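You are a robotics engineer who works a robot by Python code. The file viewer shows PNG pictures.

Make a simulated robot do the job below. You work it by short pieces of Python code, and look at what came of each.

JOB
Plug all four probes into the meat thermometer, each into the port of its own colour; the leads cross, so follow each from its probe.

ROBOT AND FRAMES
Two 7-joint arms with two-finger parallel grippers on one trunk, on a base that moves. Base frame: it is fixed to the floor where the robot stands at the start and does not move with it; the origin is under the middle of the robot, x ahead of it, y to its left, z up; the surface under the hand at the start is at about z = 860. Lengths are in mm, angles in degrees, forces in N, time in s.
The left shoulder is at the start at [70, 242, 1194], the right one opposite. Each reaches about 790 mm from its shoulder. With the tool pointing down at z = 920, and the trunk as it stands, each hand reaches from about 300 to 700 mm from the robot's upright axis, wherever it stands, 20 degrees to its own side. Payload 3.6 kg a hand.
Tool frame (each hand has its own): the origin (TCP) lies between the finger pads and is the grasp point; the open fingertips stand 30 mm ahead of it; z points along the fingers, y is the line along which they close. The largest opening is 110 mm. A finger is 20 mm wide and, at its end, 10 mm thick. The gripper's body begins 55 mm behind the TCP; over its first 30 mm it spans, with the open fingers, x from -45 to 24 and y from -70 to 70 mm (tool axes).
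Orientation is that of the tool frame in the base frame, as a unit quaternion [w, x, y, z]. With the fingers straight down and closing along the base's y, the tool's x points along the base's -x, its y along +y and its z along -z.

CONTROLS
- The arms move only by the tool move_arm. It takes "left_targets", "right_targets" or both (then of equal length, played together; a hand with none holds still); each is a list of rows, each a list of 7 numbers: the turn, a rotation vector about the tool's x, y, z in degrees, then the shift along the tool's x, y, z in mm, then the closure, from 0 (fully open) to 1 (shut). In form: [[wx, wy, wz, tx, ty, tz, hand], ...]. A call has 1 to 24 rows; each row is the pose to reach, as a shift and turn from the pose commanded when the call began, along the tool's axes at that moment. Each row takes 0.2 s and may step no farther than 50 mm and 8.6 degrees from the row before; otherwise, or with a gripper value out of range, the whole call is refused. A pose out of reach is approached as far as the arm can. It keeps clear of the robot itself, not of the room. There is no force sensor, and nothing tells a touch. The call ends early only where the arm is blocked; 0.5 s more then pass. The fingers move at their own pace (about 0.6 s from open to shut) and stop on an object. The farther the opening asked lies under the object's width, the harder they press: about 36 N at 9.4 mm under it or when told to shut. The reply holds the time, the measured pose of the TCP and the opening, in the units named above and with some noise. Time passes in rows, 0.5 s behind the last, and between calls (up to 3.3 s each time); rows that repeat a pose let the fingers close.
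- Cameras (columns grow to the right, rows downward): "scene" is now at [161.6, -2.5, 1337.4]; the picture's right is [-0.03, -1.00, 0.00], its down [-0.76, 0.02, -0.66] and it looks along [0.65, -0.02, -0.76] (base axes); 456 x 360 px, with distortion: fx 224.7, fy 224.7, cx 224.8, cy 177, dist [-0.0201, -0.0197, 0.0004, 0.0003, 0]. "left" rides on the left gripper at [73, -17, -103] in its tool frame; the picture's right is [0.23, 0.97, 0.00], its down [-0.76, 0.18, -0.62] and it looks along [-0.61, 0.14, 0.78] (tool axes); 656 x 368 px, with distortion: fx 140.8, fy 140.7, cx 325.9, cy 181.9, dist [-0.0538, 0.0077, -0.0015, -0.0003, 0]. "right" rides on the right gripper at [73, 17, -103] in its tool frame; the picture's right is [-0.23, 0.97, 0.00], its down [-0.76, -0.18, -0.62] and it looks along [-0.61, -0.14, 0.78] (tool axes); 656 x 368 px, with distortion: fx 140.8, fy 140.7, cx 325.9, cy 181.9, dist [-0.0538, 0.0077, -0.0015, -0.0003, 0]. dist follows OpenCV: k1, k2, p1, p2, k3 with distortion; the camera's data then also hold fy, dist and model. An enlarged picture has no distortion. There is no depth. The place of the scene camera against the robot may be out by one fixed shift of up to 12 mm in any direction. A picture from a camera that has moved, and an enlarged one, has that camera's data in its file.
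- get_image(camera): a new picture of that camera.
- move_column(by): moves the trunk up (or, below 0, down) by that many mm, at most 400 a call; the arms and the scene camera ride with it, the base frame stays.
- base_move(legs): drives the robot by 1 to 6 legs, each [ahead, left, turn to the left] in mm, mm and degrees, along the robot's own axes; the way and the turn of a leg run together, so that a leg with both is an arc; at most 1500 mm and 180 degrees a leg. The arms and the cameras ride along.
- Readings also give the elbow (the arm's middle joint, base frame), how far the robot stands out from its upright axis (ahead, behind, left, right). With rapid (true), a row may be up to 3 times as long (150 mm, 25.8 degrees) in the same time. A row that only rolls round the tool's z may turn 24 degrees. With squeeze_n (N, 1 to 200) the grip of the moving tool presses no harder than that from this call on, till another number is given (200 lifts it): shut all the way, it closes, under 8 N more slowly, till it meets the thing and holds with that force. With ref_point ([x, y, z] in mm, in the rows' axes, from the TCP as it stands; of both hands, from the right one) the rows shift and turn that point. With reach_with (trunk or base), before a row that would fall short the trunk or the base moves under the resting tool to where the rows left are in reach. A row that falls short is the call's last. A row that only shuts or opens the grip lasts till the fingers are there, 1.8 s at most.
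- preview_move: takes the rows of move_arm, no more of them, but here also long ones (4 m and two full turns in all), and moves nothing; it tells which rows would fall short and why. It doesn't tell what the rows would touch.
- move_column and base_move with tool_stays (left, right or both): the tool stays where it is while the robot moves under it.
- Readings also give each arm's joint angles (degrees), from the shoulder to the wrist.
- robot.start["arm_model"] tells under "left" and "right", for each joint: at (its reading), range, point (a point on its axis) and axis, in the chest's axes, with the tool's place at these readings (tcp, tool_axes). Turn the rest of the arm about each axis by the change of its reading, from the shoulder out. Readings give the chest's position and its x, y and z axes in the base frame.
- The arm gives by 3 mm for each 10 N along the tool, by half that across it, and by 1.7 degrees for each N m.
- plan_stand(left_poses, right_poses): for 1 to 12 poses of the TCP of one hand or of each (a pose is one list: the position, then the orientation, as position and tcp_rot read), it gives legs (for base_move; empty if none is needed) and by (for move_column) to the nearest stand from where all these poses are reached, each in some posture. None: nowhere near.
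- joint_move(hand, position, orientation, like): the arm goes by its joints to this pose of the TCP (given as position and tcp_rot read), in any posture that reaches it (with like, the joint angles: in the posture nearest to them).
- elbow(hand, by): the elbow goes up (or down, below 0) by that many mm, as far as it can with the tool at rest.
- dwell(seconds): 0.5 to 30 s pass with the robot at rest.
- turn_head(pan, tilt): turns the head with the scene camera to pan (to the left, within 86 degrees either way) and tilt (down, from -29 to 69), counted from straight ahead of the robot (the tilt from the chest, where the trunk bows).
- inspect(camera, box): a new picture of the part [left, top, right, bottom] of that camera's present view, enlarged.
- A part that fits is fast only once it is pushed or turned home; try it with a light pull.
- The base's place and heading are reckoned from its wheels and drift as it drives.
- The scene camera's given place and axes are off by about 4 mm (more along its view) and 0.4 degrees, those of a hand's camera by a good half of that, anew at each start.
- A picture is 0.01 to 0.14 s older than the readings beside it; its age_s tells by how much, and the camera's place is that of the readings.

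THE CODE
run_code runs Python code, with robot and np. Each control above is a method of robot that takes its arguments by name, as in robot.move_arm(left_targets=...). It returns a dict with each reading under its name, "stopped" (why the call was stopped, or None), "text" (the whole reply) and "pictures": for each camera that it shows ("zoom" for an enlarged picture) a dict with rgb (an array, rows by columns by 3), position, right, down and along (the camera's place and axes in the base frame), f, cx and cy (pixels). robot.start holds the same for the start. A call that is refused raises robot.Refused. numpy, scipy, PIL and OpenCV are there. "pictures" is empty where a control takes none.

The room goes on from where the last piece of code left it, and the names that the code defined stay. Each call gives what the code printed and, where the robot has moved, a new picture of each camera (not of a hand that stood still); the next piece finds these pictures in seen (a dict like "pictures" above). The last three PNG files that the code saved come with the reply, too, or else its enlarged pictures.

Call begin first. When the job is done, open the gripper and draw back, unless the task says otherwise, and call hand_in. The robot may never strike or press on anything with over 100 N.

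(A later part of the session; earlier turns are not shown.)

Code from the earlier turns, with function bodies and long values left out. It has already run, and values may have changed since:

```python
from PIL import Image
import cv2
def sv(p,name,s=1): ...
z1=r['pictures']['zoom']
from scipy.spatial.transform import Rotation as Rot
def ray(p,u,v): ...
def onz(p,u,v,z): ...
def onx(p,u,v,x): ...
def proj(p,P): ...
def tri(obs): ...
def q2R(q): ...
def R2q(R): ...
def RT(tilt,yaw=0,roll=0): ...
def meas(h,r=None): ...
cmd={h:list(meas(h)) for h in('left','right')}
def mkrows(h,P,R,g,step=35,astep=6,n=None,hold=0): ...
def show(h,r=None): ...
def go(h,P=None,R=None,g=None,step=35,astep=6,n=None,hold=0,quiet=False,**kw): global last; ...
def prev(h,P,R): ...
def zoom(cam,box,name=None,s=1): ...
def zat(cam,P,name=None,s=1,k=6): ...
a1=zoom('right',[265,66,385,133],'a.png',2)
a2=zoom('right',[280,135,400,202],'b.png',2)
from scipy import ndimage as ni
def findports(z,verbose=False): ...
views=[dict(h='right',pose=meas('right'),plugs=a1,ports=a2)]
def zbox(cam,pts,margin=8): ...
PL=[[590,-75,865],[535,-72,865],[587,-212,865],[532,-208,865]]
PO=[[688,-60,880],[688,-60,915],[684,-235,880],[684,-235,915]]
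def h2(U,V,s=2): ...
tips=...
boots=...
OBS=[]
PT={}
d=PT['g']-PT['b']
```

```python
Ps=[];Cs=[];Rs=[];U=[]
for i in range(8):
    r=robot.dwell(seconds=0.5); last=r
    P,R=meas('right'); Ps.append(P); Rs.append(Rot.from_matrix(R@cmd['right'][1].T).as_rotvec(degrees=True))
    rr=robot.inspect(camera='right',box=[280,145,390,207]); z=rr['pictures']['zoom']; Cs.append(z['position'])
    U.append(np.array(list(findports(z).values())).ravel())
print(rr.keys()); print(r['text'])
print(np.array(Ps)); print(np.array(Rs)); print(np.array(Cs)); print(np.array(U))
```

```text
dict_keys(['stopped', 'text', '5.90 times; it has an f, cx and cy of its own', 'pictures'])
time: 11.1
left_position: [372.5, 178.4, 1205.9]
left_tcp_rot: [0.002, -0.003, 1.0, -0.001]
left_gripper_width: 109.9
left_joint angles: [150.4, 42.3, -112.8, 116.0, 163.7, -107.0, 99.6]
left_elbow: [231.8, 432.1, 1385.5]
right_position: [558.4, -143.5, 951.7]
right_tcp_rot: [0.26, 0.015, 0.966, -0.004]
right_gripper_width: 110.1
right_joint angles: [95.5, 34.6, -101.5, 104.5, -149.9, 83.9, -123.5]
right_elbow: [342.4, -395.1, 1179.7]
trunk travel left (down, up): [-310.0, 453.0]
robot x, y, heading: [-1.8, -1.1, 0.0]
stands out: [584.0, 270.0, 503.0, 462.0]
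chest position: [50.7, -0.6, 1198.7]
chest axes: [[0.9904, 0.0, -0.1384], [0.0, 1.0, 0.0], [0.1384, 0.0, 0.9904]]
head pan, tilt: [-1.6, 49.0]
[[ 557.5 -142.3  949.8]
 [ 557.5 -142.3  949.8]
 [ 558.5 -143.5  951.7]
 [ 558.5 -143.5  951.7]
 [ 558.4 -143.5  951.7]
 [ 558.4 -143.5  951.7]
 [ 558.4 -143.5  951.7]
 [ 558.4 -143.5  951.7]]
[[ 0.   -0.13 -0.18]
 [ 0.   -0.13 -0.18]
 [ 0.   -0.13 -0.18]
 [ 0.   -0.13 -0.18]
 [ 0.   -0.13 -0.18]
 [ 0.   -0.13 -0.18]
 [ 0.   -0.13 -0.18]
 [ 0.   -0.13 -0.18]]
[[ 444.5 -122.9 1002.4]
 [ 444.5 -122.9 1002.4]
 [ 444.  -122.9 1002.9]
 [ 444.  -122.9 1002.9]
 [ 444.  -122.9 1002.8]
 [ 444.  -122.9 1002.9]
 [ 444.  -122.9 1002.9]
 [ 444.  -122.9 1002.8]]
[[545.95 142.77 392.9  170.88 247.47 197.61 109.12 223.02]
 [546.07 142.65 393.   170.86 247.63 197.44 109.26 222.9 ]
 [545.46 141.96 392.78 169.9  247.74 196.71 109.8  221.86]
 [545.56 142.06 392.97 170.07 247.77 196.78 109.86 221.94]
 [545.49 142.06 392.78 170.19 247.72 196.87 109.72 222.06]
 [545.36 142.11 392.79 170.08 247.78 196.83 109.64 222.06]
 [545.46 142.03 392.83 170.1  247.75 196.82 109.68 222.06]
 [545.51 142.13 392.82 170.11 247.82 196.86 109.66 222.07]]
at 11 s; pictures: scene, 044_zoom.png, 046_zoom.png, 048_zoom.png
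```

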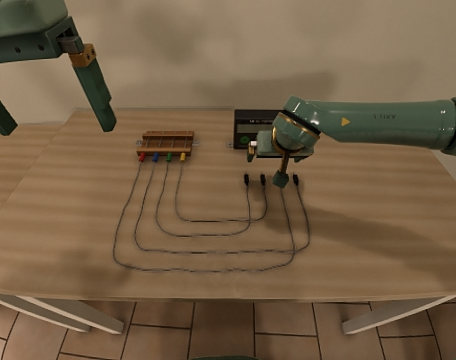

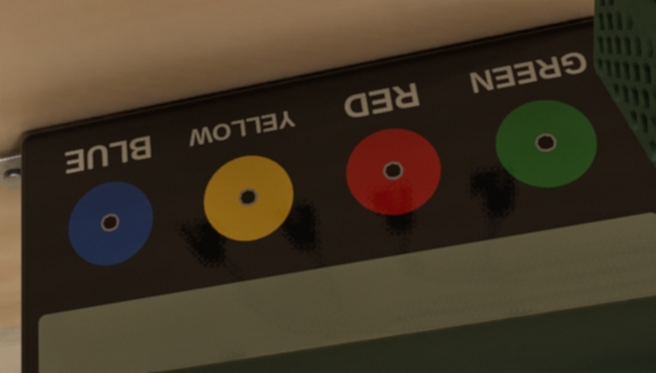

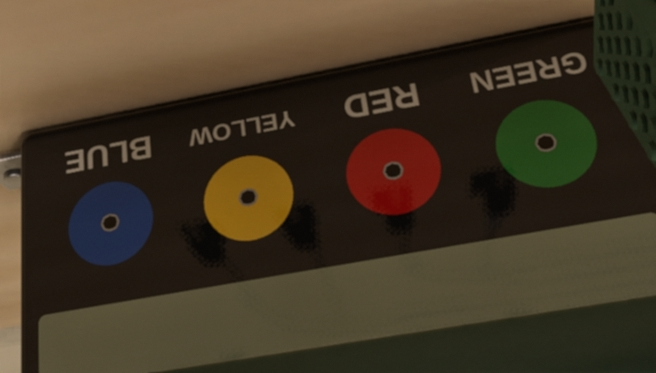

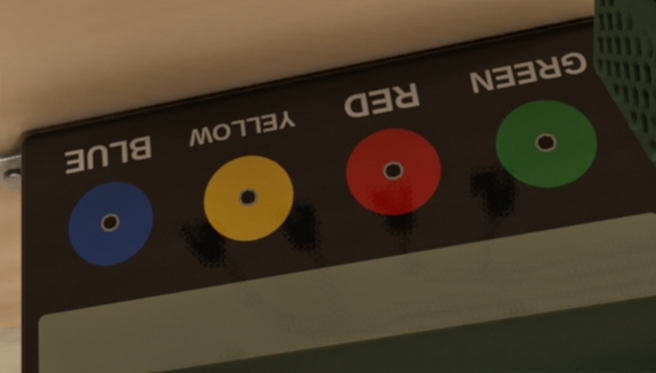

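```python
YAW=-2.1
ax=np.array([np.cos(np.radians(YAW)),np.sin(np.radians(YAW)),0]); ay=np.array([-ax[1],ax[0],0]); az=np.array([0,0,1.])
def onplane(p,u,v,P0,n):
    o,d=ray(p,u,v); return o+d*((np.array(P0)-o)@n)/(d@n)
B=np.array([ax,ay,az])
print('top corner',onplane(a2,*h2(1232,592),PT['r'],ax),'bottom',onplane(a2,*h2(700,152),PT['r'],ax))
print('disc',[B@(onplane(a2,*h2(U,V),PT['r'],ax)-onplane(a2,*h2(709,307),PT['r'],ax)) for U,V in[(636,312),(785,305),(712,247),(708,373),(693,309),(725,305),(698,308),(720,306)]])
z=views[2]['plugs']
for nme,(U,V),zz in [('tip',(125,512),864),('frontL',(104,405),868),('frontR',(181,412),868),('front',(140,417),868.5),('rearL',(125,195),868),('rearR',(213,205),868),('rear top',(170,200),868.5),('boot',(187,54),864)]:
    print(nme,B@(onz(z,*h2(U,V),zz)-onz(z,*h2(125,512),864)))
prev('left',[500,-30,950],RT(45,-75))
prev('left',[610,-50,950],RT(45,-70))
prev('left',[610,90,950],RT(45,-70))
```

```text
top corner [682.09 -53.26 972.41] bottom [ 679.49 -124.13  860.39]
disc [array([  0.  , -14.04,  -2.07]), array([-0.  , 14.21,  2.83]), array([  0.  ,   2.79, -13.74]), array([ 0.  , -2.52, 14.6 ]), array([ 0.  , -3.09, -0.24]), array([-0.  ,  3.08,  0.24]), array([ 0.  , -2.11, -0.25]), array([0.  , 2.1 , 0.25])]
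tip [0. 0. 0.]
frontL [-15.32  -5.57   4.  ]
frontR [-15.94   5.32   4.  ]
front [-14.74  -0.4    4.5 ]
rearL [-38.21  -6.04   4.  ]
rearR [-38.85   5.03   4.  ]
rear top [-38.69  -0.48   4.5 ]
boot [-50.87  -0.26   0.  ]
every row is in reach
every row is in reach
every row is in reach
at 11 s; pictures: scene
```

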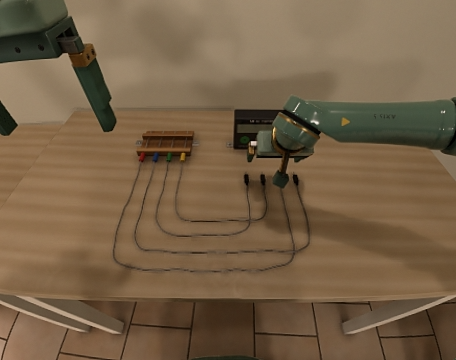

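```python
TILT=12
RG=RT(TILT,YAW)
def tcp_for(Gp,R=RG): return np.array(Gp)-30*R[:,2]
G=PT['t3']-28*ax; G[2]=864
cmd['right'][0]=np.array([558.3,-143.3,950.8])
go('right',tcp_for(G+[0,0,30]),RG,g=0.73,hold=2)
go('left',[480,40,1050],RT(35,-60),g=0)
r=go('left',[500,-10,950],RT(45,-75),g=0,hold=2)
print(r['text'])
```

```text
right pos [ 543.3 -212.8  922. ] err [-0.3   1.   -1.34] rot err [0.22 0.05 0.05] w 29.8 stopped None
left pos [ 479.8   40.7 1051.7] err [-0.2  0.7  1.7] rot err [-0.03  0.07 -0.04] w 109.9 stopped None
left pos [500.2 -11.2 950.9] err [ 0.2 -1.2  0.9] rot err [ 0.15 -0.11  0.18] w 109.9 stopped None
time: 16.8
left_position: [500.2, -11.2, 950.9]
left_tcp_rot: [0.304, 0.562, 0.734, -0.231]
left_gripper_width: 109.9
left_joint angles: [82.8, 31.2, -90.2, 100.8, 93.0, -46.4, 4.8]
left_elbow: [341.1, 377.8, 1118.8]
right_position: [543.3, -212.6, 922.4]
right_tcp_rot: [0.104, 0.018, 0.994, -0.001]
right_gripper_width: 29.8
right_joint angles: [94.8, 41.3, -101.4, 96.1, -128.6, 83.8, -143.6]
right_elbow: [322.6, -427.3, 1176.3]
left joints allow a turn about the tool's z of: [170.0, -230.0]
trunk travel left (down, up): [-310.0, 453.0]
robot x, y, heading: [-1.8, -1.1, 0.0]
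stands out: [577.0, 270.0, 439.0, 497.0]
chest position: [50.5, -0.5, 1198.7]
chest axes: [[0.9904, 0.0, -0.1383], [0.0, 1.0, -0.0001], [0.1383, 0.0001, 0.9904]]
head pan, tilt: [-1.6, 49.0]
at 17 s; pictures: scene, right, left
```

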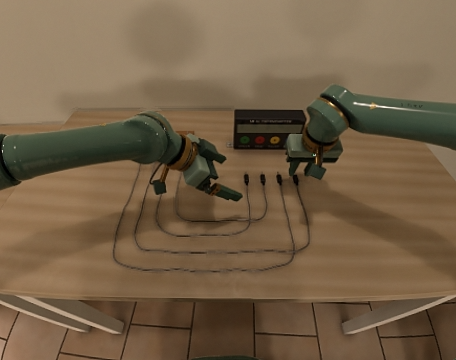

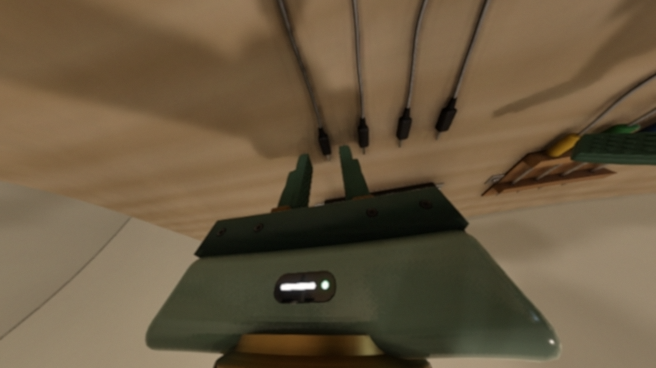

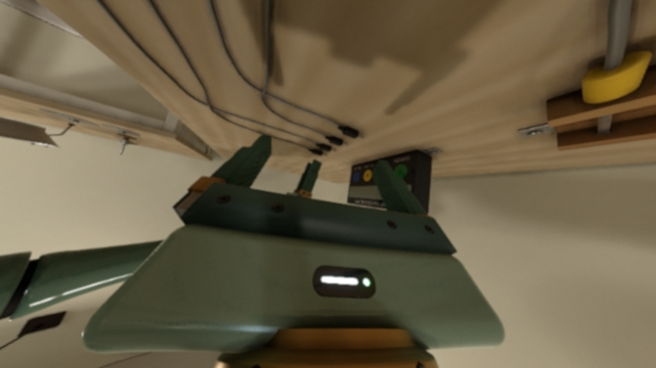

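```python
def rect(z,P,span=70,W=900,H=600,up=(0,0,1)):
    o=np.array(z['position'],float); a=np.array(P,float)-o; dist=np.linalg.norm(a); a/=dist
    rt=np.cross(a,up); rt/=np.linalg.norm(rt); dn=np.cross(a,rt); f=W*dist/span
    K2=np.array([[f,0,(W-1)/2],[0,f,(H-1)/2],[0,0,1]]); K1=np.array([[z['f'],0,z['cx']],[0,z['f'],z['cy']],[0,0,1]])
    M=K1@np.array([z['right'],z['down'],z['along']])@np.array([rt,dn,a]).T@np.linalg.inv(K2)
    im=cv2.warpPerspective(z['rgb'].astype(np.uint8),M,(W,H),flags=cv2.INTER_CUBIC|cv2.WARP_INVERSE_MAP)
    return dict(rgb=im,position=o,right=rt,down=dn,along=a,f=f,cx=(W-1)/2,cy=(H-1)/2,src=z)
def look(cam,P,name=None,span=70,gam=0.7,marks=(),W=900,H=600,k=6):
    z=zat(cam,P,k=k); v=rect(z,P,span,W,H)
    if name: draw(v,name,gam,marks)
    return v
def draw(v,name,gam=0.7,marks=()):
    im=(255*(v['rgb']/255.)**gam).astype(np.uint8).copy()
    for m in marks:
        u,w=proj(v,m); cv2.drawMarker(im,(int(round(u)),int(round(w))),(255,0,255),cv2.MARKER_CROSS,9,1)
    Image.fromarray(im).save(name)
def fingers(h='right'):
    P,R=meas(h); w=last[h+'_gripper_width']/2
    return [P+R@np.array([sx*10,sy*w,30]) for sx in(-1,1) for sy in(-1,1)]
mk=fingers()+[PT['t3'],PT['b3']]
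vl=look('left',G+[0,0,15],'a.png',130,marks=mk)
vr=look('right',G+[0,0,15],'b.png',90,marks=mk)
```

```text
at 17 s; pictures: a.png, b.png
```

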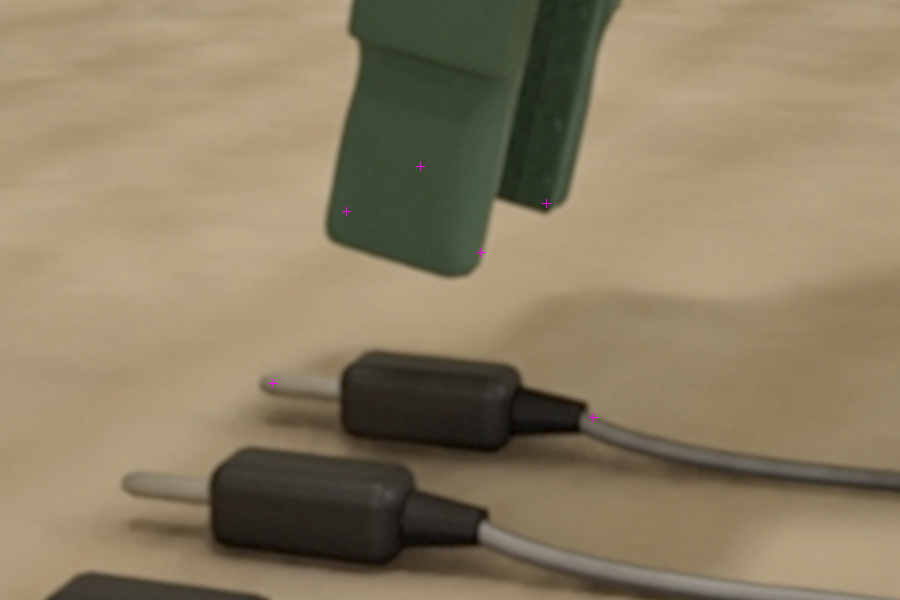

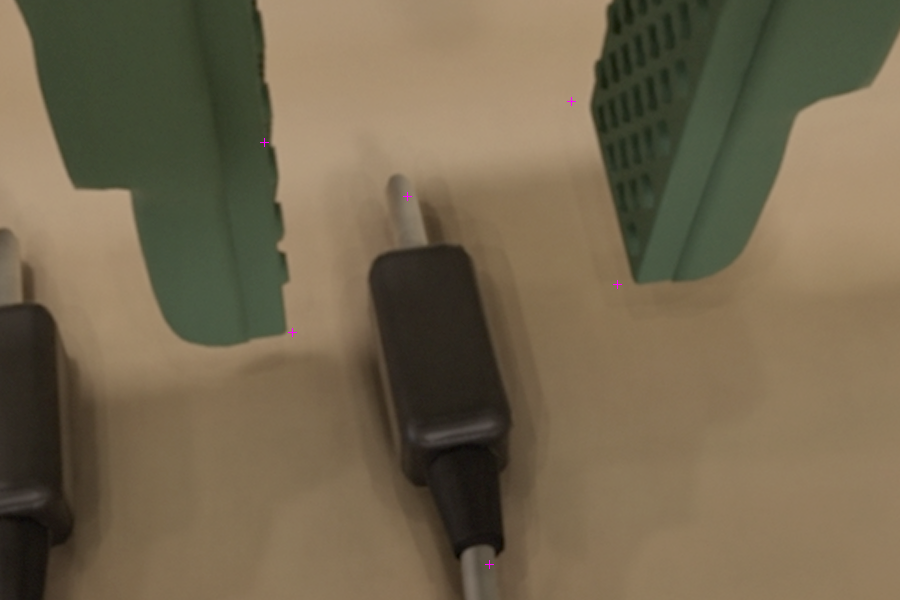

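```python
G=PT['t3']-26.5*ax+0.3*ay; G[2]=864
go('right',tcp_for(G+[0,0,5]),RG,step=10,hold=2)
mk=fingers()
vl=look('left',G+[0,0,5],'a.png',110,marks=mk)
vr=look('right',G+[0,0,5],'b.png',90,marks=mk)
```

```text
right pos [ 547.  -214.8  897. ] err [ 1.89 -1.25 -1.34] rot err [0.1  0.05 0.04] w 29.8 stopped None
at 19 s; pictures: scene, right, a.png, b.png
```

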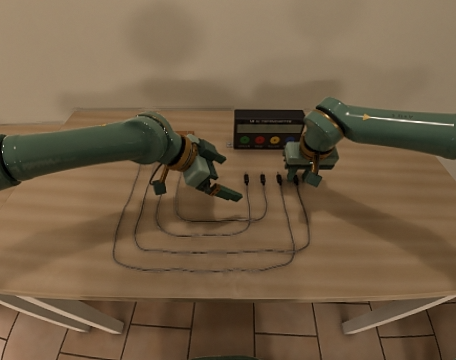

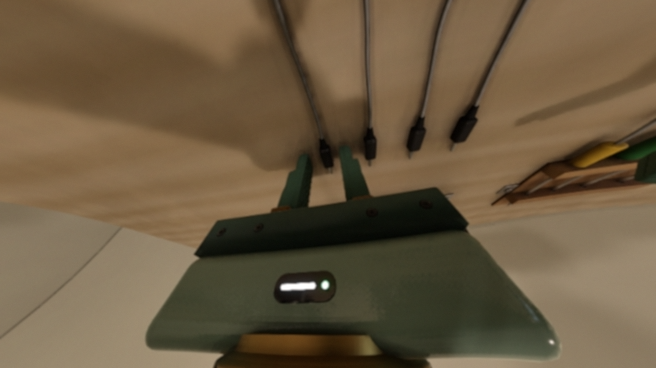

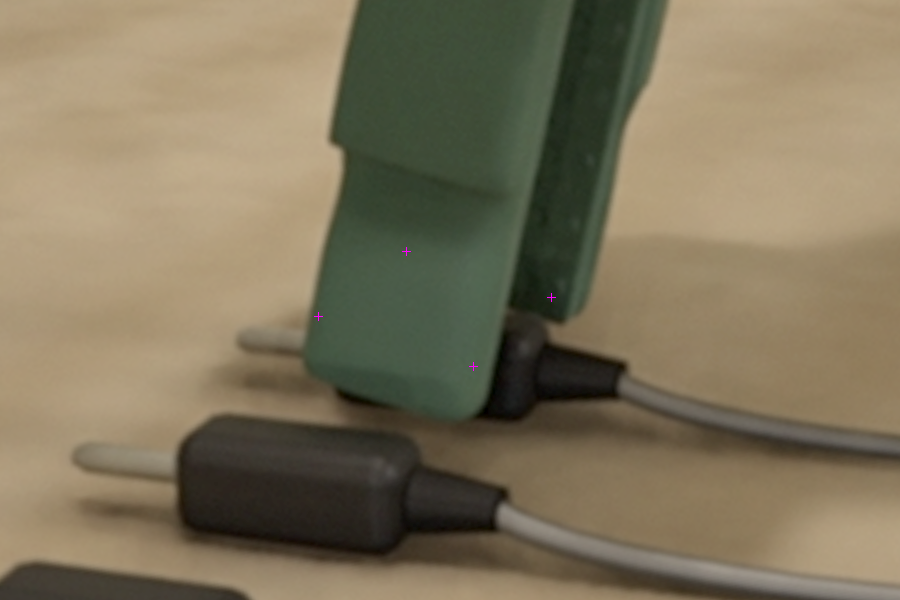

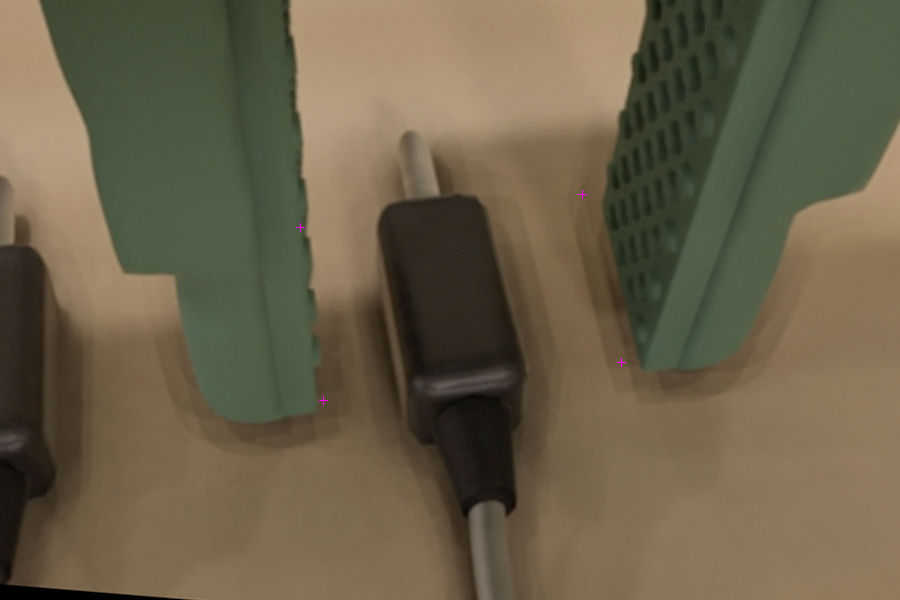

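```python
c,e=tri([(vl,564,321),(vr,646,370)]); t,e2=tri([(vl,240,339),(vr,409,135)]); b,e3=tri([(vl,624,383),(vr,488,506)])
print(c,e,t,e2,b,e3, B@(c-t),B@(c-b),np.linalg.norm(t-b))
```

```text
[ 542.76 -232.59  862.08] [0.99, 0.99] [ 580.71 -215.09  861.98] [1.68, 1.68] [ 530.21 -213.56  861.22] [1.23, 1.23] [-37.29 -18.88   0.1 ] [ 13.24 -18.56   0.87] 50.535928901290276
at 19 s; pictures: none, as the robot has not moved
```

```python
P=cmd['right'][0]+np.array([0,0,-4.5])-1.0*ax+1.0*ay
go('right',P,RG,hold=1)
go('right',g=0.84,hold=1)
go('right',g=1.0,hold=3,squeeze_n=60)
vl=look('left',G+[0,0,5],'a.png',110)
vr=look('right',G+[0,0,5],'b.png',90)
Pgrasp=cmd['right'][0].copy(); print(Pgrasp)
```

```text
right pos [ 545.5 -213.3  891.6] err [ 1.35 -0.78 -2.24] rot err [0.1  0.05 0.04] w 29.8 stopped None
right pos [ 545.5 -213.   893.3] err [ 1.35 -0.48 -0.54] rot err [0.1  0.05 0.04] w 17.7 stopped None
right pos [ 545.5 -212.9  893.2] err [ 1.35 -0.38 -0.64] rot err [0.1  0.17 0.04] w 10.6 stopped None
[ 544.15 -212.52  893.84]
at 21 s; pictures: scene, right, a.png, b.png
```

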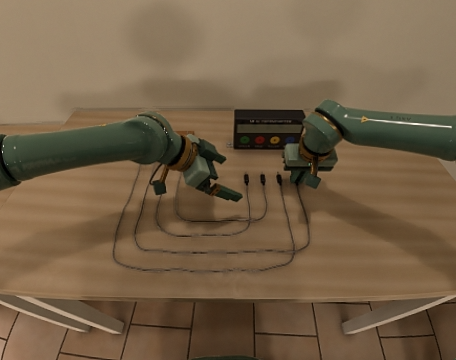

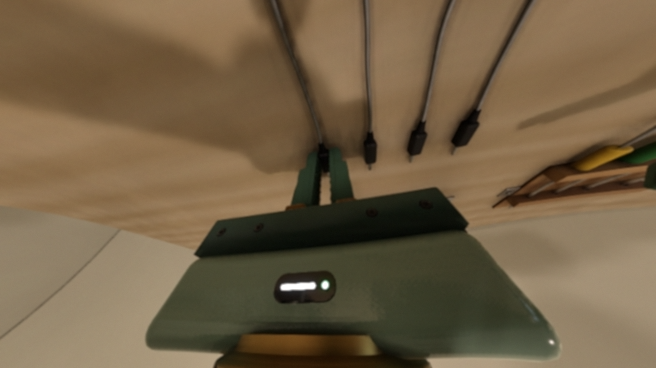

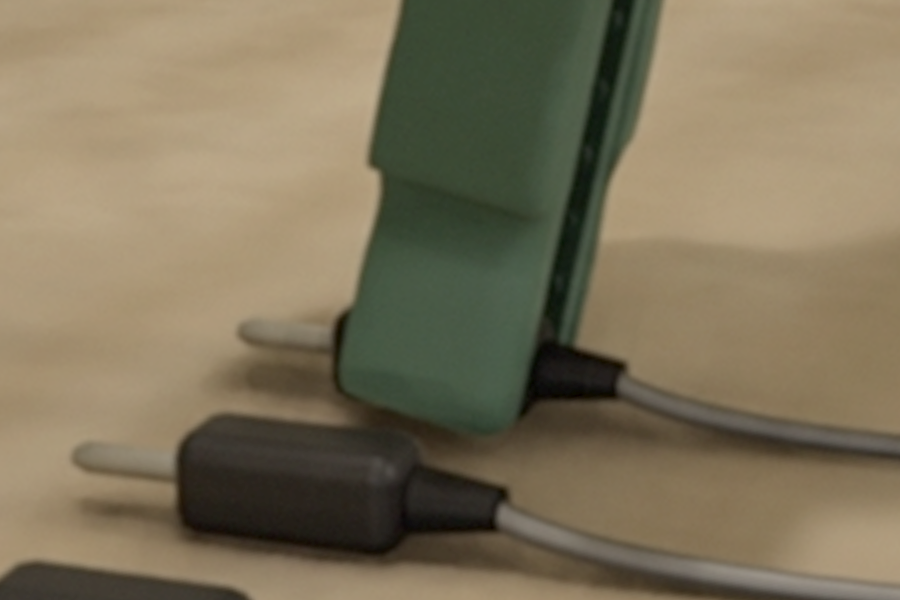

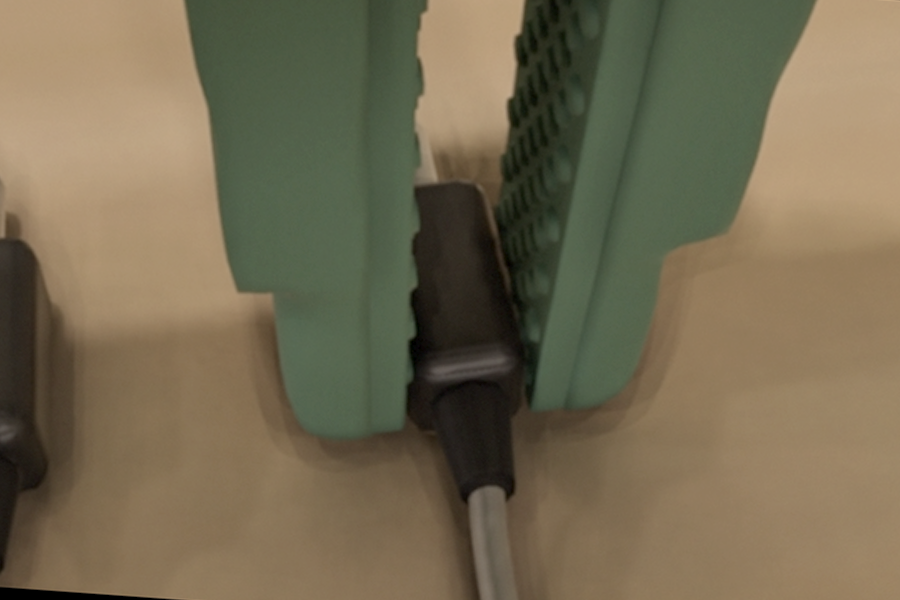

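```python
go('right',Pgrasp+[0,0,32.5]+10*ax,RG,step=12)
go('right',Pgrasp+[0,0,32.5]+83*ax,RG,step=15,hold=2)
go('left',[590,-30,950],RT(45,-80),hold=2)
vl=look('left',PT['b']-12*ax,'a.png',90)
vr=look('right',PT['b']-12*ax,'b.png',110)
```

```text
right pos [ 556.8 -212.6  926. ] err [ 2.66  0.28 -0.34] rot err [0.22 0.16 0.05] w 10.6 stopped None
right pos [ 629.7 -215.4  924.6] err [ 2.61  0.16 -1.74] rot err [ 0.1  -0.18  0.04] w 10.6 stopped None
left pos [591.5 -30.6 950.2] err [ 1.5 -0.6  0.2] rot err [ 0.11  0.22 -0.17] w 109.9 stopped None
at 25 s; pictures: scene, right, left, a.png, b.png
```

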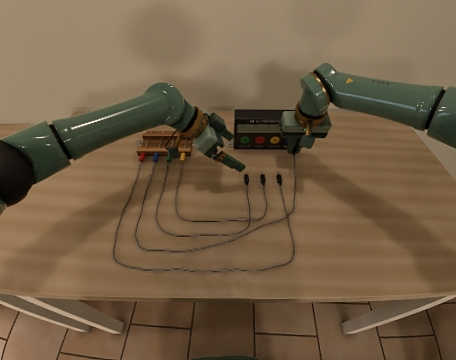

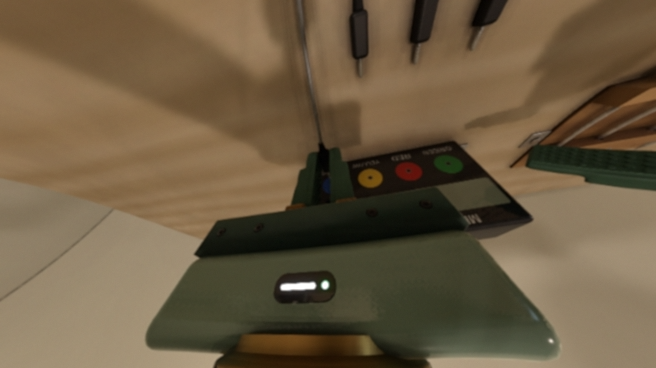

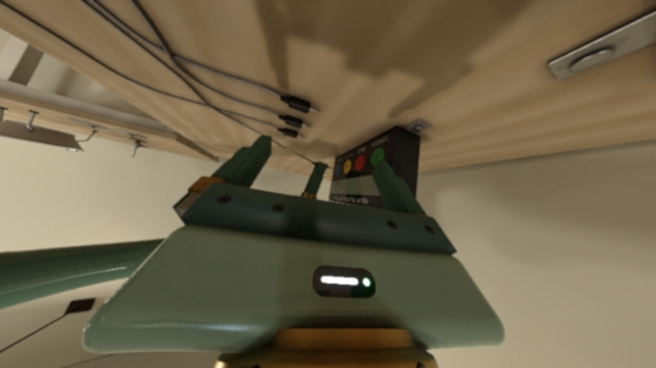

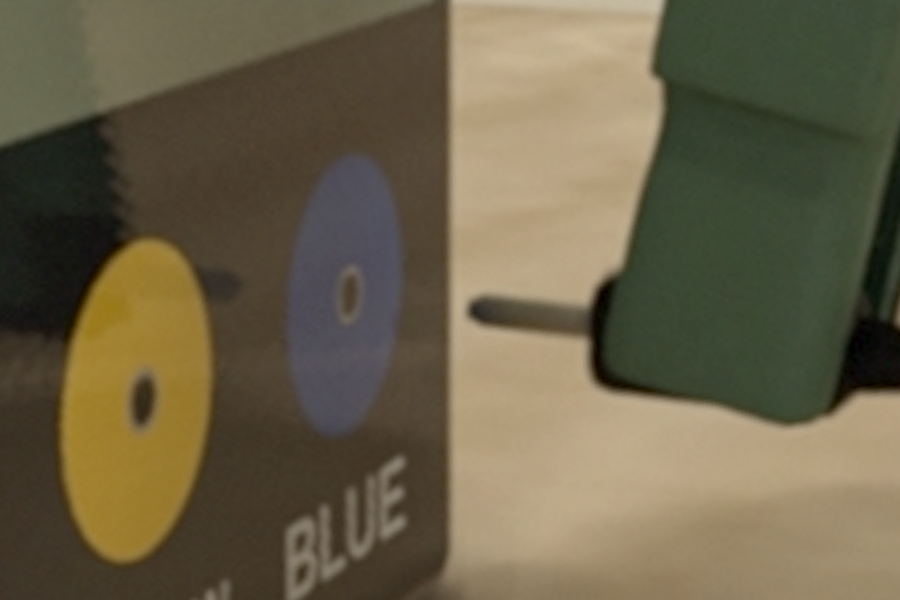

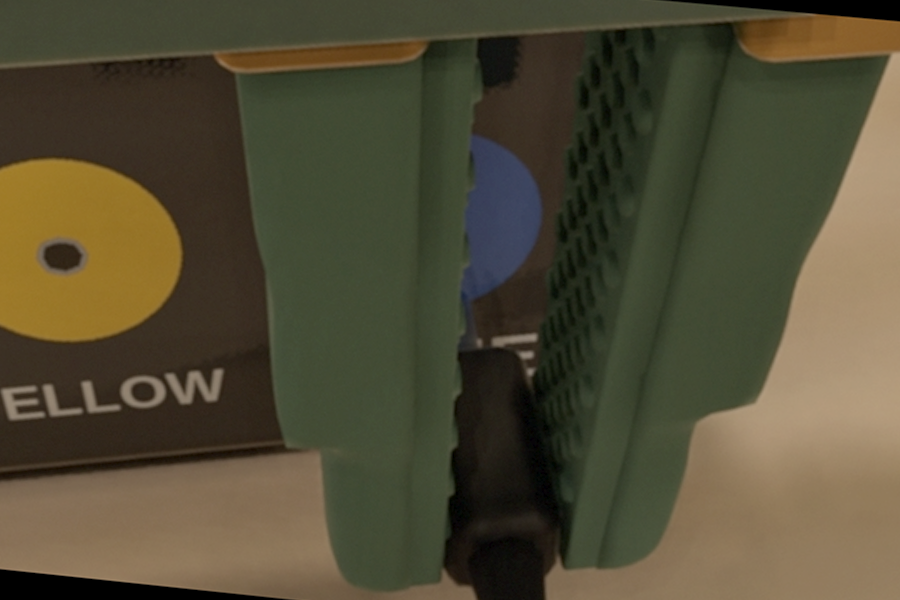

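```python
from scipy.optimize import least_squares
def face(z,C,w=120,h=50,s=8):
    # rectify onto the face plane through C; picture x = -ay, y = -az
    W,H=int(w*s),int(h*s)
    K1=np.array([[z['f'],0,z['cx']],[0,z['f'],z['cy']],[0,0,1]]); Rm=np.array([z['right'],z['down'],z['along']])
    O=np.array(C)+ay*(W-1)/2/s+az*(H-1)/2/s
    M=K1@Rm@np.array([-ay/s,-az/s,O-z['position']]).T
    im=cv2.warpPerspective(z['rgb'].astype(np.uint8),M,(W,H),flags=cv2.INTER_CUBIC|cv2.WARP_INVERSE_MAP)
    return dict(rgb=im,O=O,s=s)
def f2P(F,u,v): return F['O']-ay*u/F['s']-az*v/F['s']
def P2f(F,P): return np.array([(F['O']-P)@ay*F['s'],(F['O']-P)@az*F['s']])
def chan(im,k):
    im=im.astype(float); R,Gc,Bc=im[...,0],im[...,1],im[...,2]
    return {'b':Bc-R,'y':R+Gc-2*Bc,'r':R-Gc,'g':Gc-R}[k]
def discfit(F,k,C,angs,rad=None,r0=14.5,win=4):
    ch=ni.gaussian_filter(chan(F['rgb'],k),1.0); c0=P2f(F,C); s=F['s']; pts=[]
    for a in np.radians(angs):
        rr=np.arange((r0-win)*s,(r0+win)*s,0.25); d=np.array([np.cos(a),-np.sin(a)])
        xy=c0+rr[:,None]*d; pr=ni.map_coordinates(ch,[xy[:,1],xy[:,0]],order=1)
        g=-ni.gaussian_filter1d(pr,4,order=1); pts.append(xy[np.argmax(g)])
    pts=np.array(pts)
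    if rad is None: o=least_squares(lambda x:np.linalg.norm(pts-x[:2],axis=1)-x[2],[*c0,r0*s],loss='soft_l1'); rr=o.x[2]/s
    else: o=least_squares(lambda x:np.linalg.norm(pts-x,axis=1)-rad*s,c0,loss='soft_l1'); rr=rad
    return f2P(F,*o.x[:2]),rr,float(np.median(np.abs(o.fun))/s),pts
zr=zat('right',PT['y'],k=5)
F=face(zr,PT['y'],140,50)
cy_,ry,e,p1=discfit(F,'y',PT['y'],range(0,360,6)); print(cy_,ry,e)
cr_,rr_,e,p2=discfit(F,'r',PT['r'],range(0,360,6)); print(cr_,rr_,e)
cb_,rb,e,p3=discfit(F,'b',PT['b'],range(-60,61,4),rad=ry); print(cb_,rb,e, 2*cy_-cr_)
im=F['rgb'].copy()
for p in np.vstack([p1,p2,p3]): cv2.circle(im,tuple(int(round(x)) for x in p),1,(255,255,255),-1)
Image.fromarray(im).save('a.png')
v2=rect(vr['src'],PT['b']-15*ax,40); draw(v2,'b.png',0.5,[cb_])
```

```text
[ 678.08 -171.88  899.82] 14.42905592992442 0.02828122093026053
[ 679.77 -126.01  899.88] 14.442931887832154 0.03520813531710587
[ 676.41 -217.55  899.74] 14.42905592992442 0.022998799768473077 [ 676.4  -217.74  899.76]
at 25 s; pictures: a.png, b.png
```

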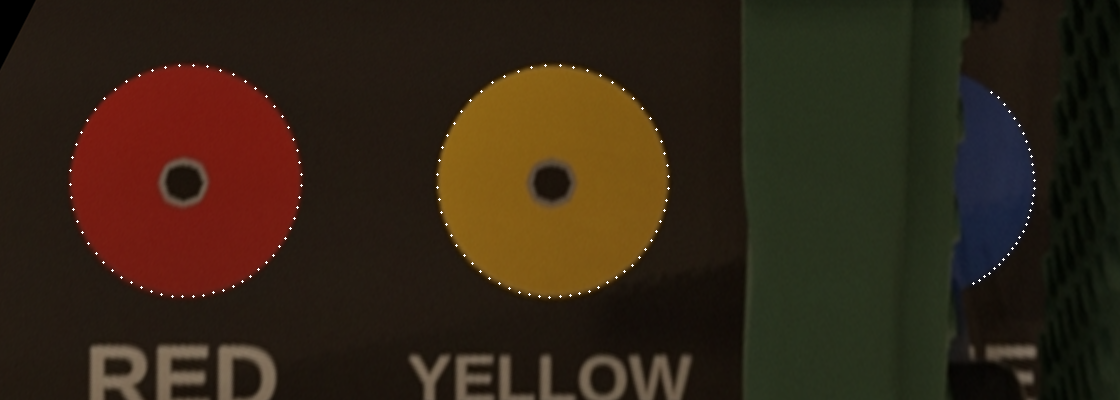

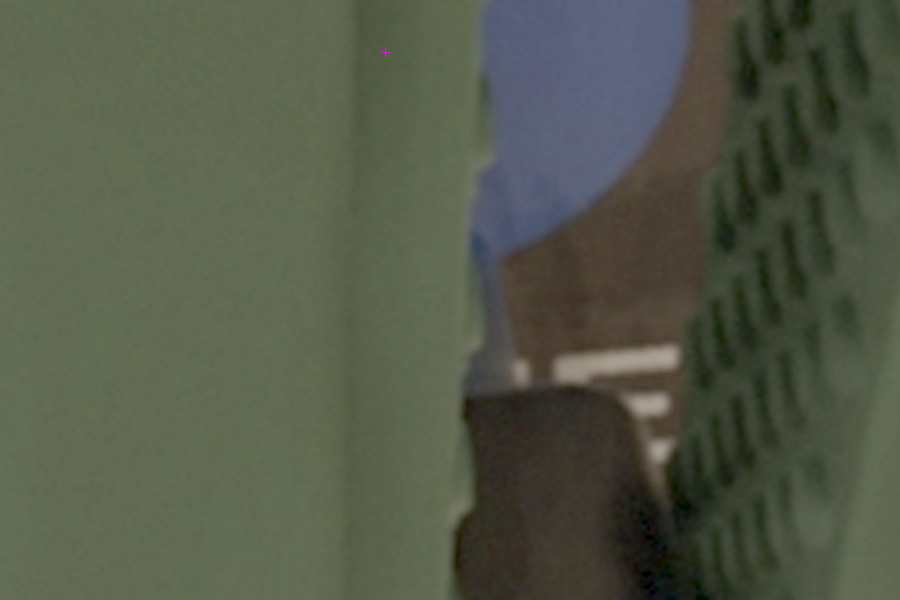

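```python
H_,e1=tri([(vl,349,294),(v2,*proj(v2,cb_))]); T_,e2=tri([(vl,484,310.5),(v2,458,262)]); T2,e3=tri([(vl,575,319),(v2,476,380)])
print(H_,e1,T_,e2,T2,e3); print('hole - tipcentre',B@(H_-T_),'pin dir',B@(T_-T2))
# check with the mirror image in the face
n=ax; Tm=T_+2*((H_-T_)@n)*n
print(proj(vl,Tm)-proj(vl,H_)+[349,294])
```

```text
[ 676.38 -217.78  897.95] [1.42, 1.42] [ 662.24 -218.76  897.04] [1.32, 1.32] [ 652.95 -218.01  897.6 ] [2.02, 2.02]
hole - tipcentre [14.09  1.5   0.91] pin dir [ 9.31 -0.41 -0.56]
[230.07 288.26]
at 25 s; pictures: none, as the robot has not moved
```

```python
def rel(d,h='right',**kw): return go(h,cmd[h][0]+d[0]*ax+d[1]*ay+d[2]*az,**kw)
def cam_dir(z,u,v):
    d=ray(z,u,v)[1]; s=z.get('src',z); return np.array([d@s['right'],d@s['down'],d@s['along']])
tipdir=cam_dir(v2,458,262); print(tipdir*100)
rel([10,1.5,0.8],step=5,hold=2)
def check(k,nb,span=45):
    global vl,vr,zr,cport,tipuv
    vl=look('left',PT[k]-6*ax,'a.png',span)
    zr=zat('right',(PT[k]+PT[nb])/2,k=6); F=face(zr,PT[k],140,50)
    cport,_,e,_=discfit(F,k,PT[k],range(-56,57,4),rad=14.45)
    vr=rect(zr,PT[k]-8*ax,40); 
    d=tipdir[0]*zr['right']+tipdir[1]*zr['down']+tipdir[2]*zr['along']; tp=zr['position']+d*160
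    tipuv=proj(vr,tp); draw(vr,'b.png',0.5,[cport,tp]); print('port',cport,e,proj(vr,cport),'tip',tipuv)
check('b','y')
```

```text
[ 3.1  -3.58 99.89]
right pos [ 638.3 -215.5  926.2] err [ 1.16 -1.07 -0.94] rot err [ 0.1  -0.18  0.04] w 10.6 stopped None
port [ 676.78 -218.33  899.76] 0.12712550616749496 [419.5  138.21] tip [458.01 209.94]
at 26 s; pictures: scene, right, a.png, b.png
```

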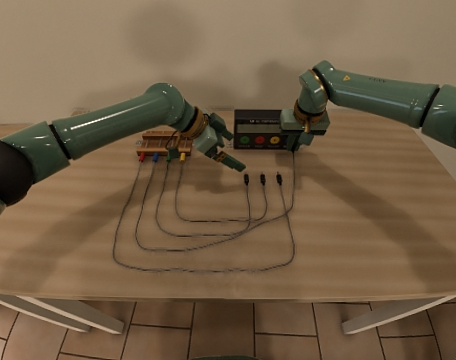

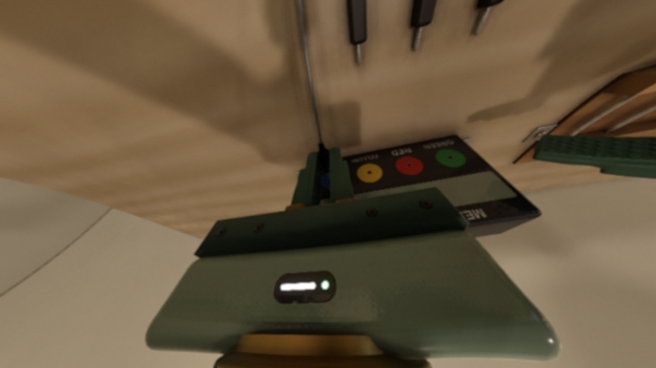

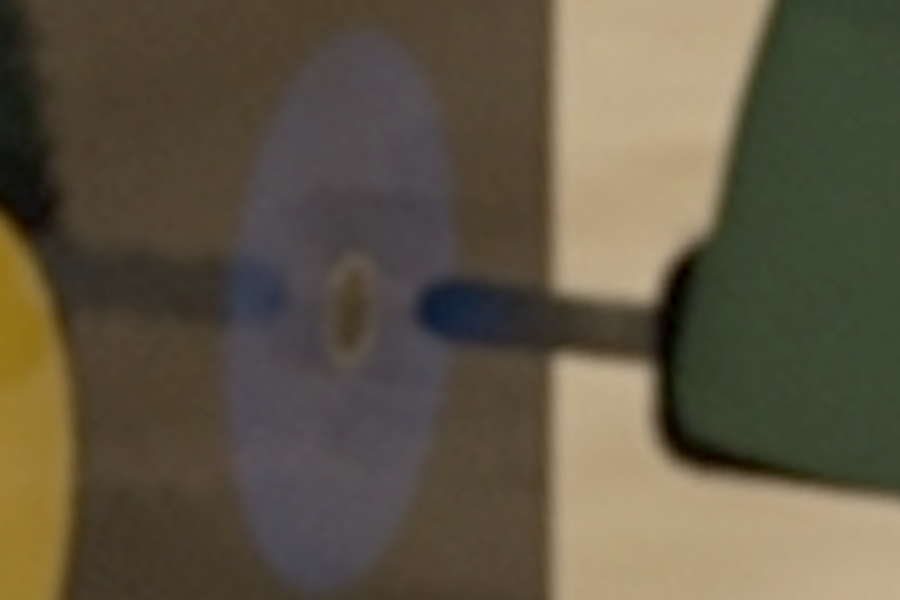

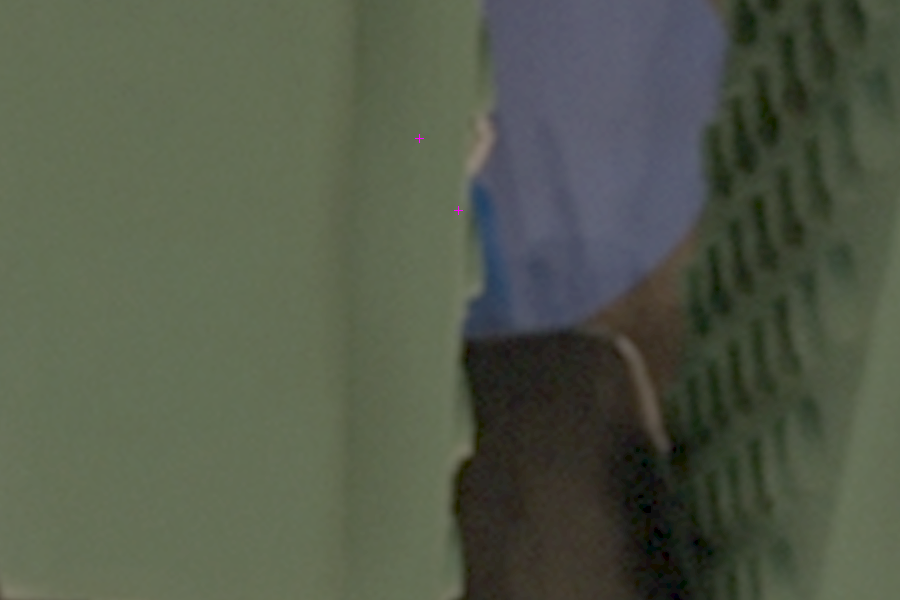

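```python
def offs(hl,tl,hr=None,tr=None):
    hr=proj(vr,cport) if hr is None else hr; tr=tipuv if tr is None else tr
    H_,e1=tri([(vl,*hl),(vr,*hr)]); T_,e2=tri([(vl,*tl),(vr,*tr)])
    d=B@(H_-T_); print('hole - tipcentre',d,e1,e2); return d
offs((350,310),(447,308),(424,138),(460,210))
```

```text
hole - tipcentre [ 5.06  0.93 -0.17] [1.58, 1.58] [1.35, 1.35]
at 26 s; pictures: none, as the robot has not moved
```

```python
rel([2,0.9,-0.2],hold=2)
check('b','y')
```

```text
right pos [ 640.9 -214.5  924.8] err [ 1.73 -0.9  -2.14] rot err [ 0.1  -0.18  0.04] w 10.6 stopped None
port [ 676.85 -216.26  898.23] 0.7931833207684225 [370.99 169.29] tip [398.59 228.36]
at 27 s; pictures: scene, a.png, b.png
```

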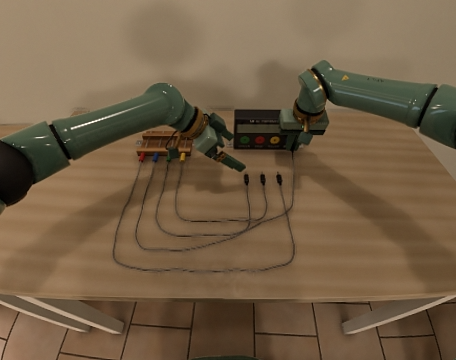

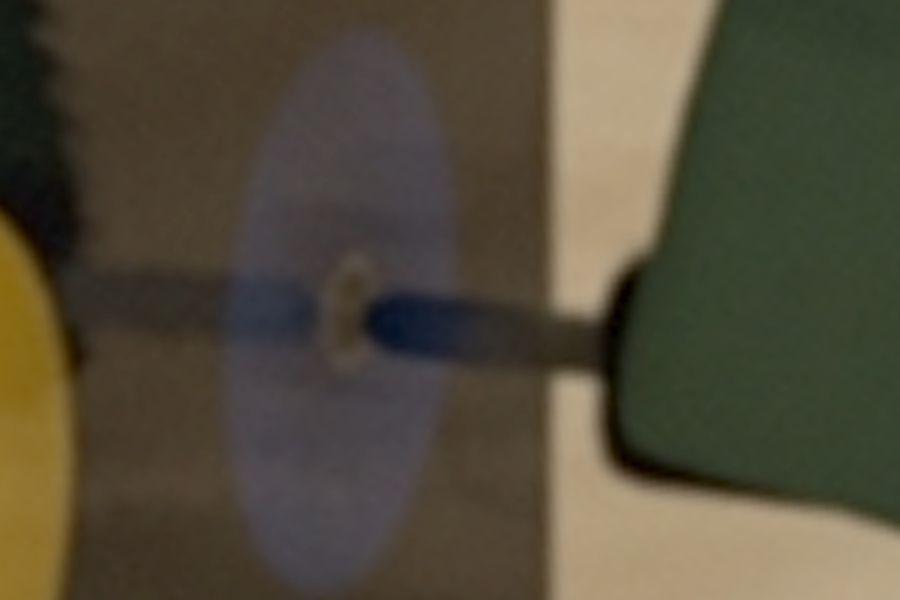

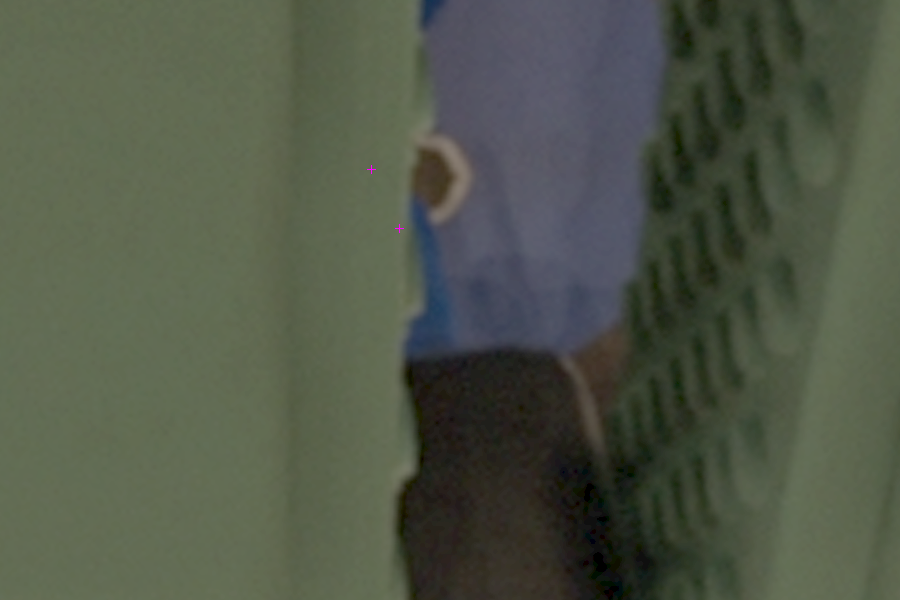

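```python
d=offs((350,311),(396,323),(404,180),(400,228))
```

```text
hole - tipcentre [ 2.84 -0.63  0.28] [0.75, 0.75] [0.68, 0.68]
at 27 s; pictures: none, as the robot has not moved
```

```python
rel([0.7,-0.45,0.25],hold=1)
rel([5,0,0],step=1.5,hold=1)
check('b','y')
```

```text
right pos [ 641.4 -214.8  925.1] err [ 1.54 -0.73 -2.09] rot err [ 0.1  -0.06  0.04] w 10.6 stopped None
right pos [ 643.8 -214.8  926.5] err [-1.05 -0.54 -0.69] rot err [ 0.11  0.05 -0.08] w 10.6 stopped None
port [ 676.81 -217.5   897.91] 1.4233184472708036 [397.99 169.28] tip [398.91 156.61]
at 29 s; pictures: scene, right, a.png, b.png
```

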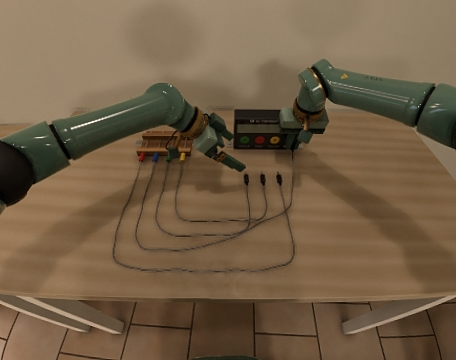

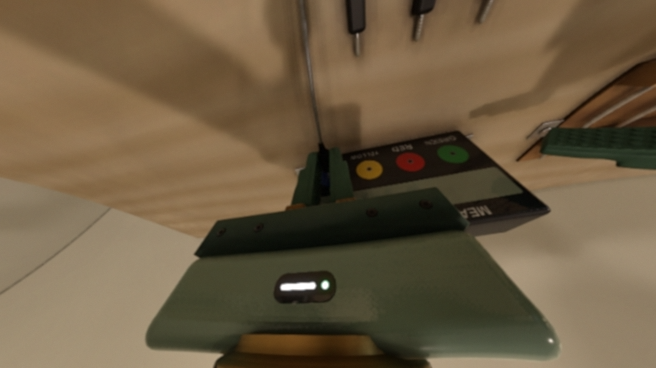

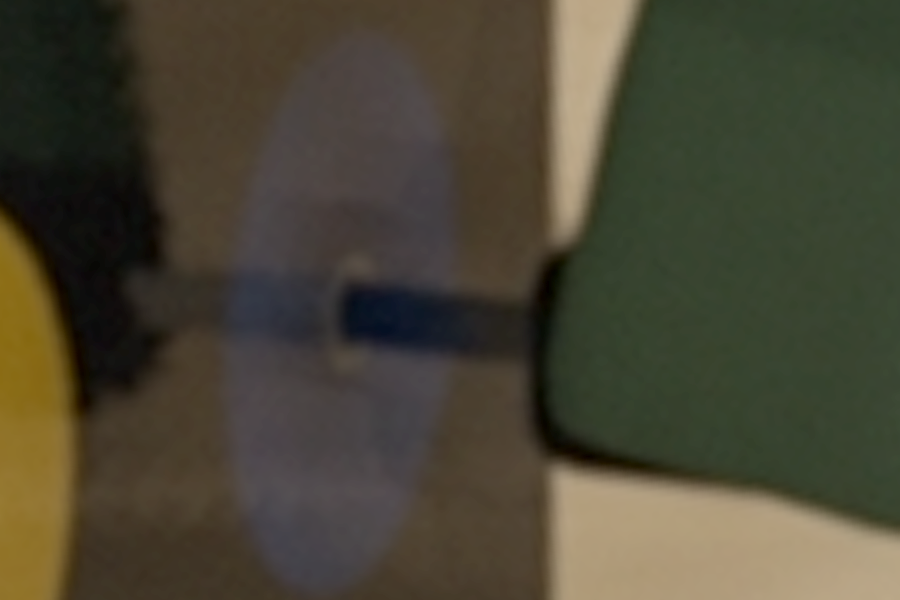

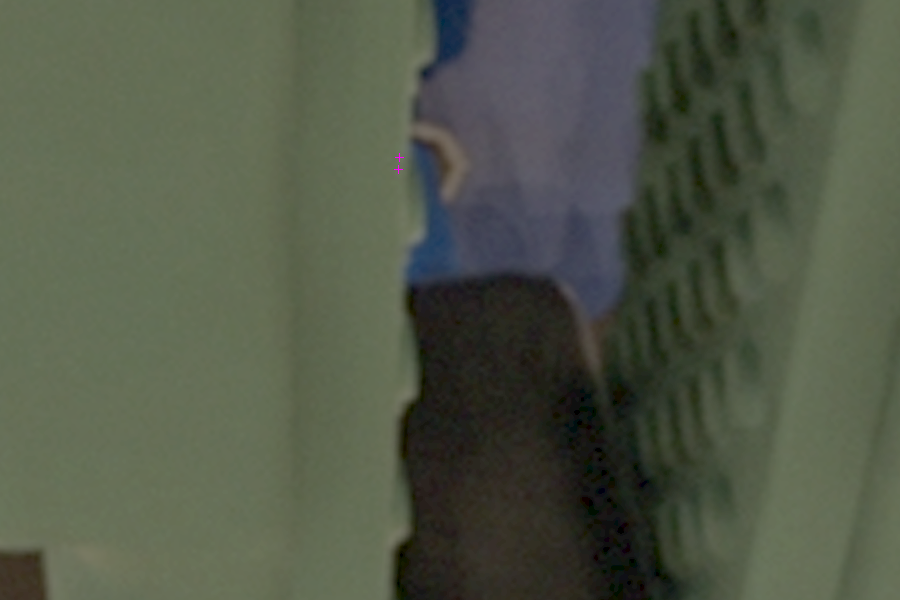

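```python
def strip(k,span=60):
    v=look('left',PT[k]-12*ax,None,span,W=900,H=300); return v
def stack(vs,name,gam=0.6):
    Image.fromarray(np.vstack([(255*(v['rgb']/255.)**gam).astype(np.uint8) for v in vs])).save(name)
vs=[strip('b')]
for i in range(2):
    rel([3,0,0],step=1.5,hold=1); vs.append(strip('b'))
stack(vs,'a.png')
```

```text
right pos [ 646.4 -215.5  926.3] err [-1.45 -1.13 -0.89] rot err [ 0.12  0.17 -0.08] w 10.6 stopped None
right pos [ 649.8 -215.9  926.5] err [-1.05 -1.42 -0.69] rot err [0.21 0.29 0.16] w 10.6 stopped None
at 30 s; pictures: scene, right, a.png
```

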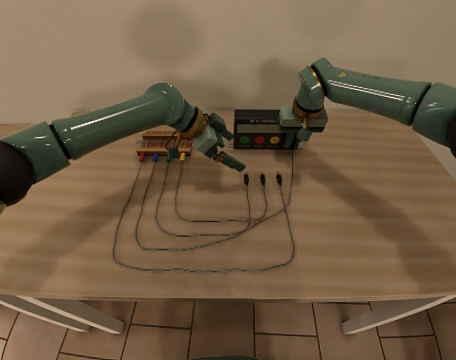

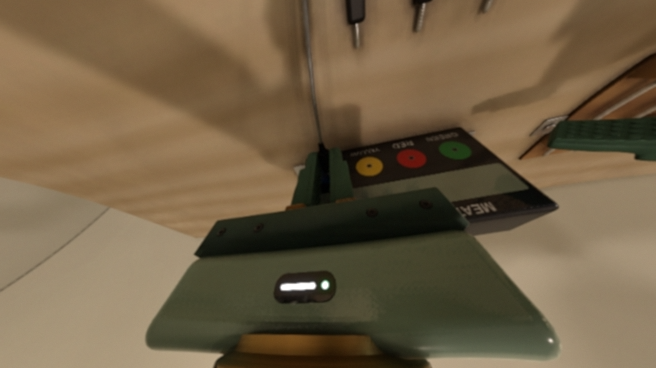

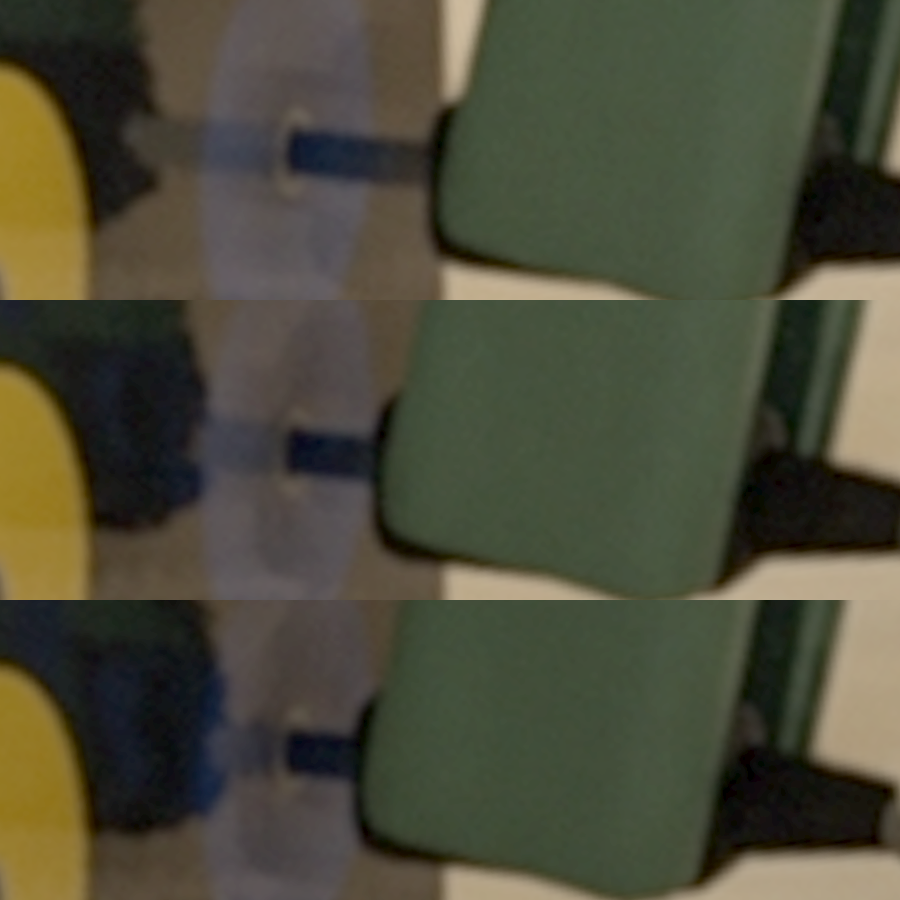

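```python
vs=[]
for i in range(3):
    rel([2.5,0,0],step=1.3,hold=1); vs.append(strip('b'))
stack(vs,'a.png')
```

```text
right pos [ 650.3 -216.5  927. ] err [-3.05 -1.93 -0.19] rot err [ 0.12  0.52 -0.08] w 10.6 stopped None
right pos [ 653.4 -215.3  926.3] err [-2.45 -0.64 -0.89] rot err [ 0.13  0.63 -0.08] w 10.6 stopped None
right pos [ 655.7 -214.9  926.2] err [-2.64 -0.15 -0.99] rot err [ 0.02  0.64 -0.2 ] w 10.6 stopped None
at 32 s; pictures: scene, right, a.png
```

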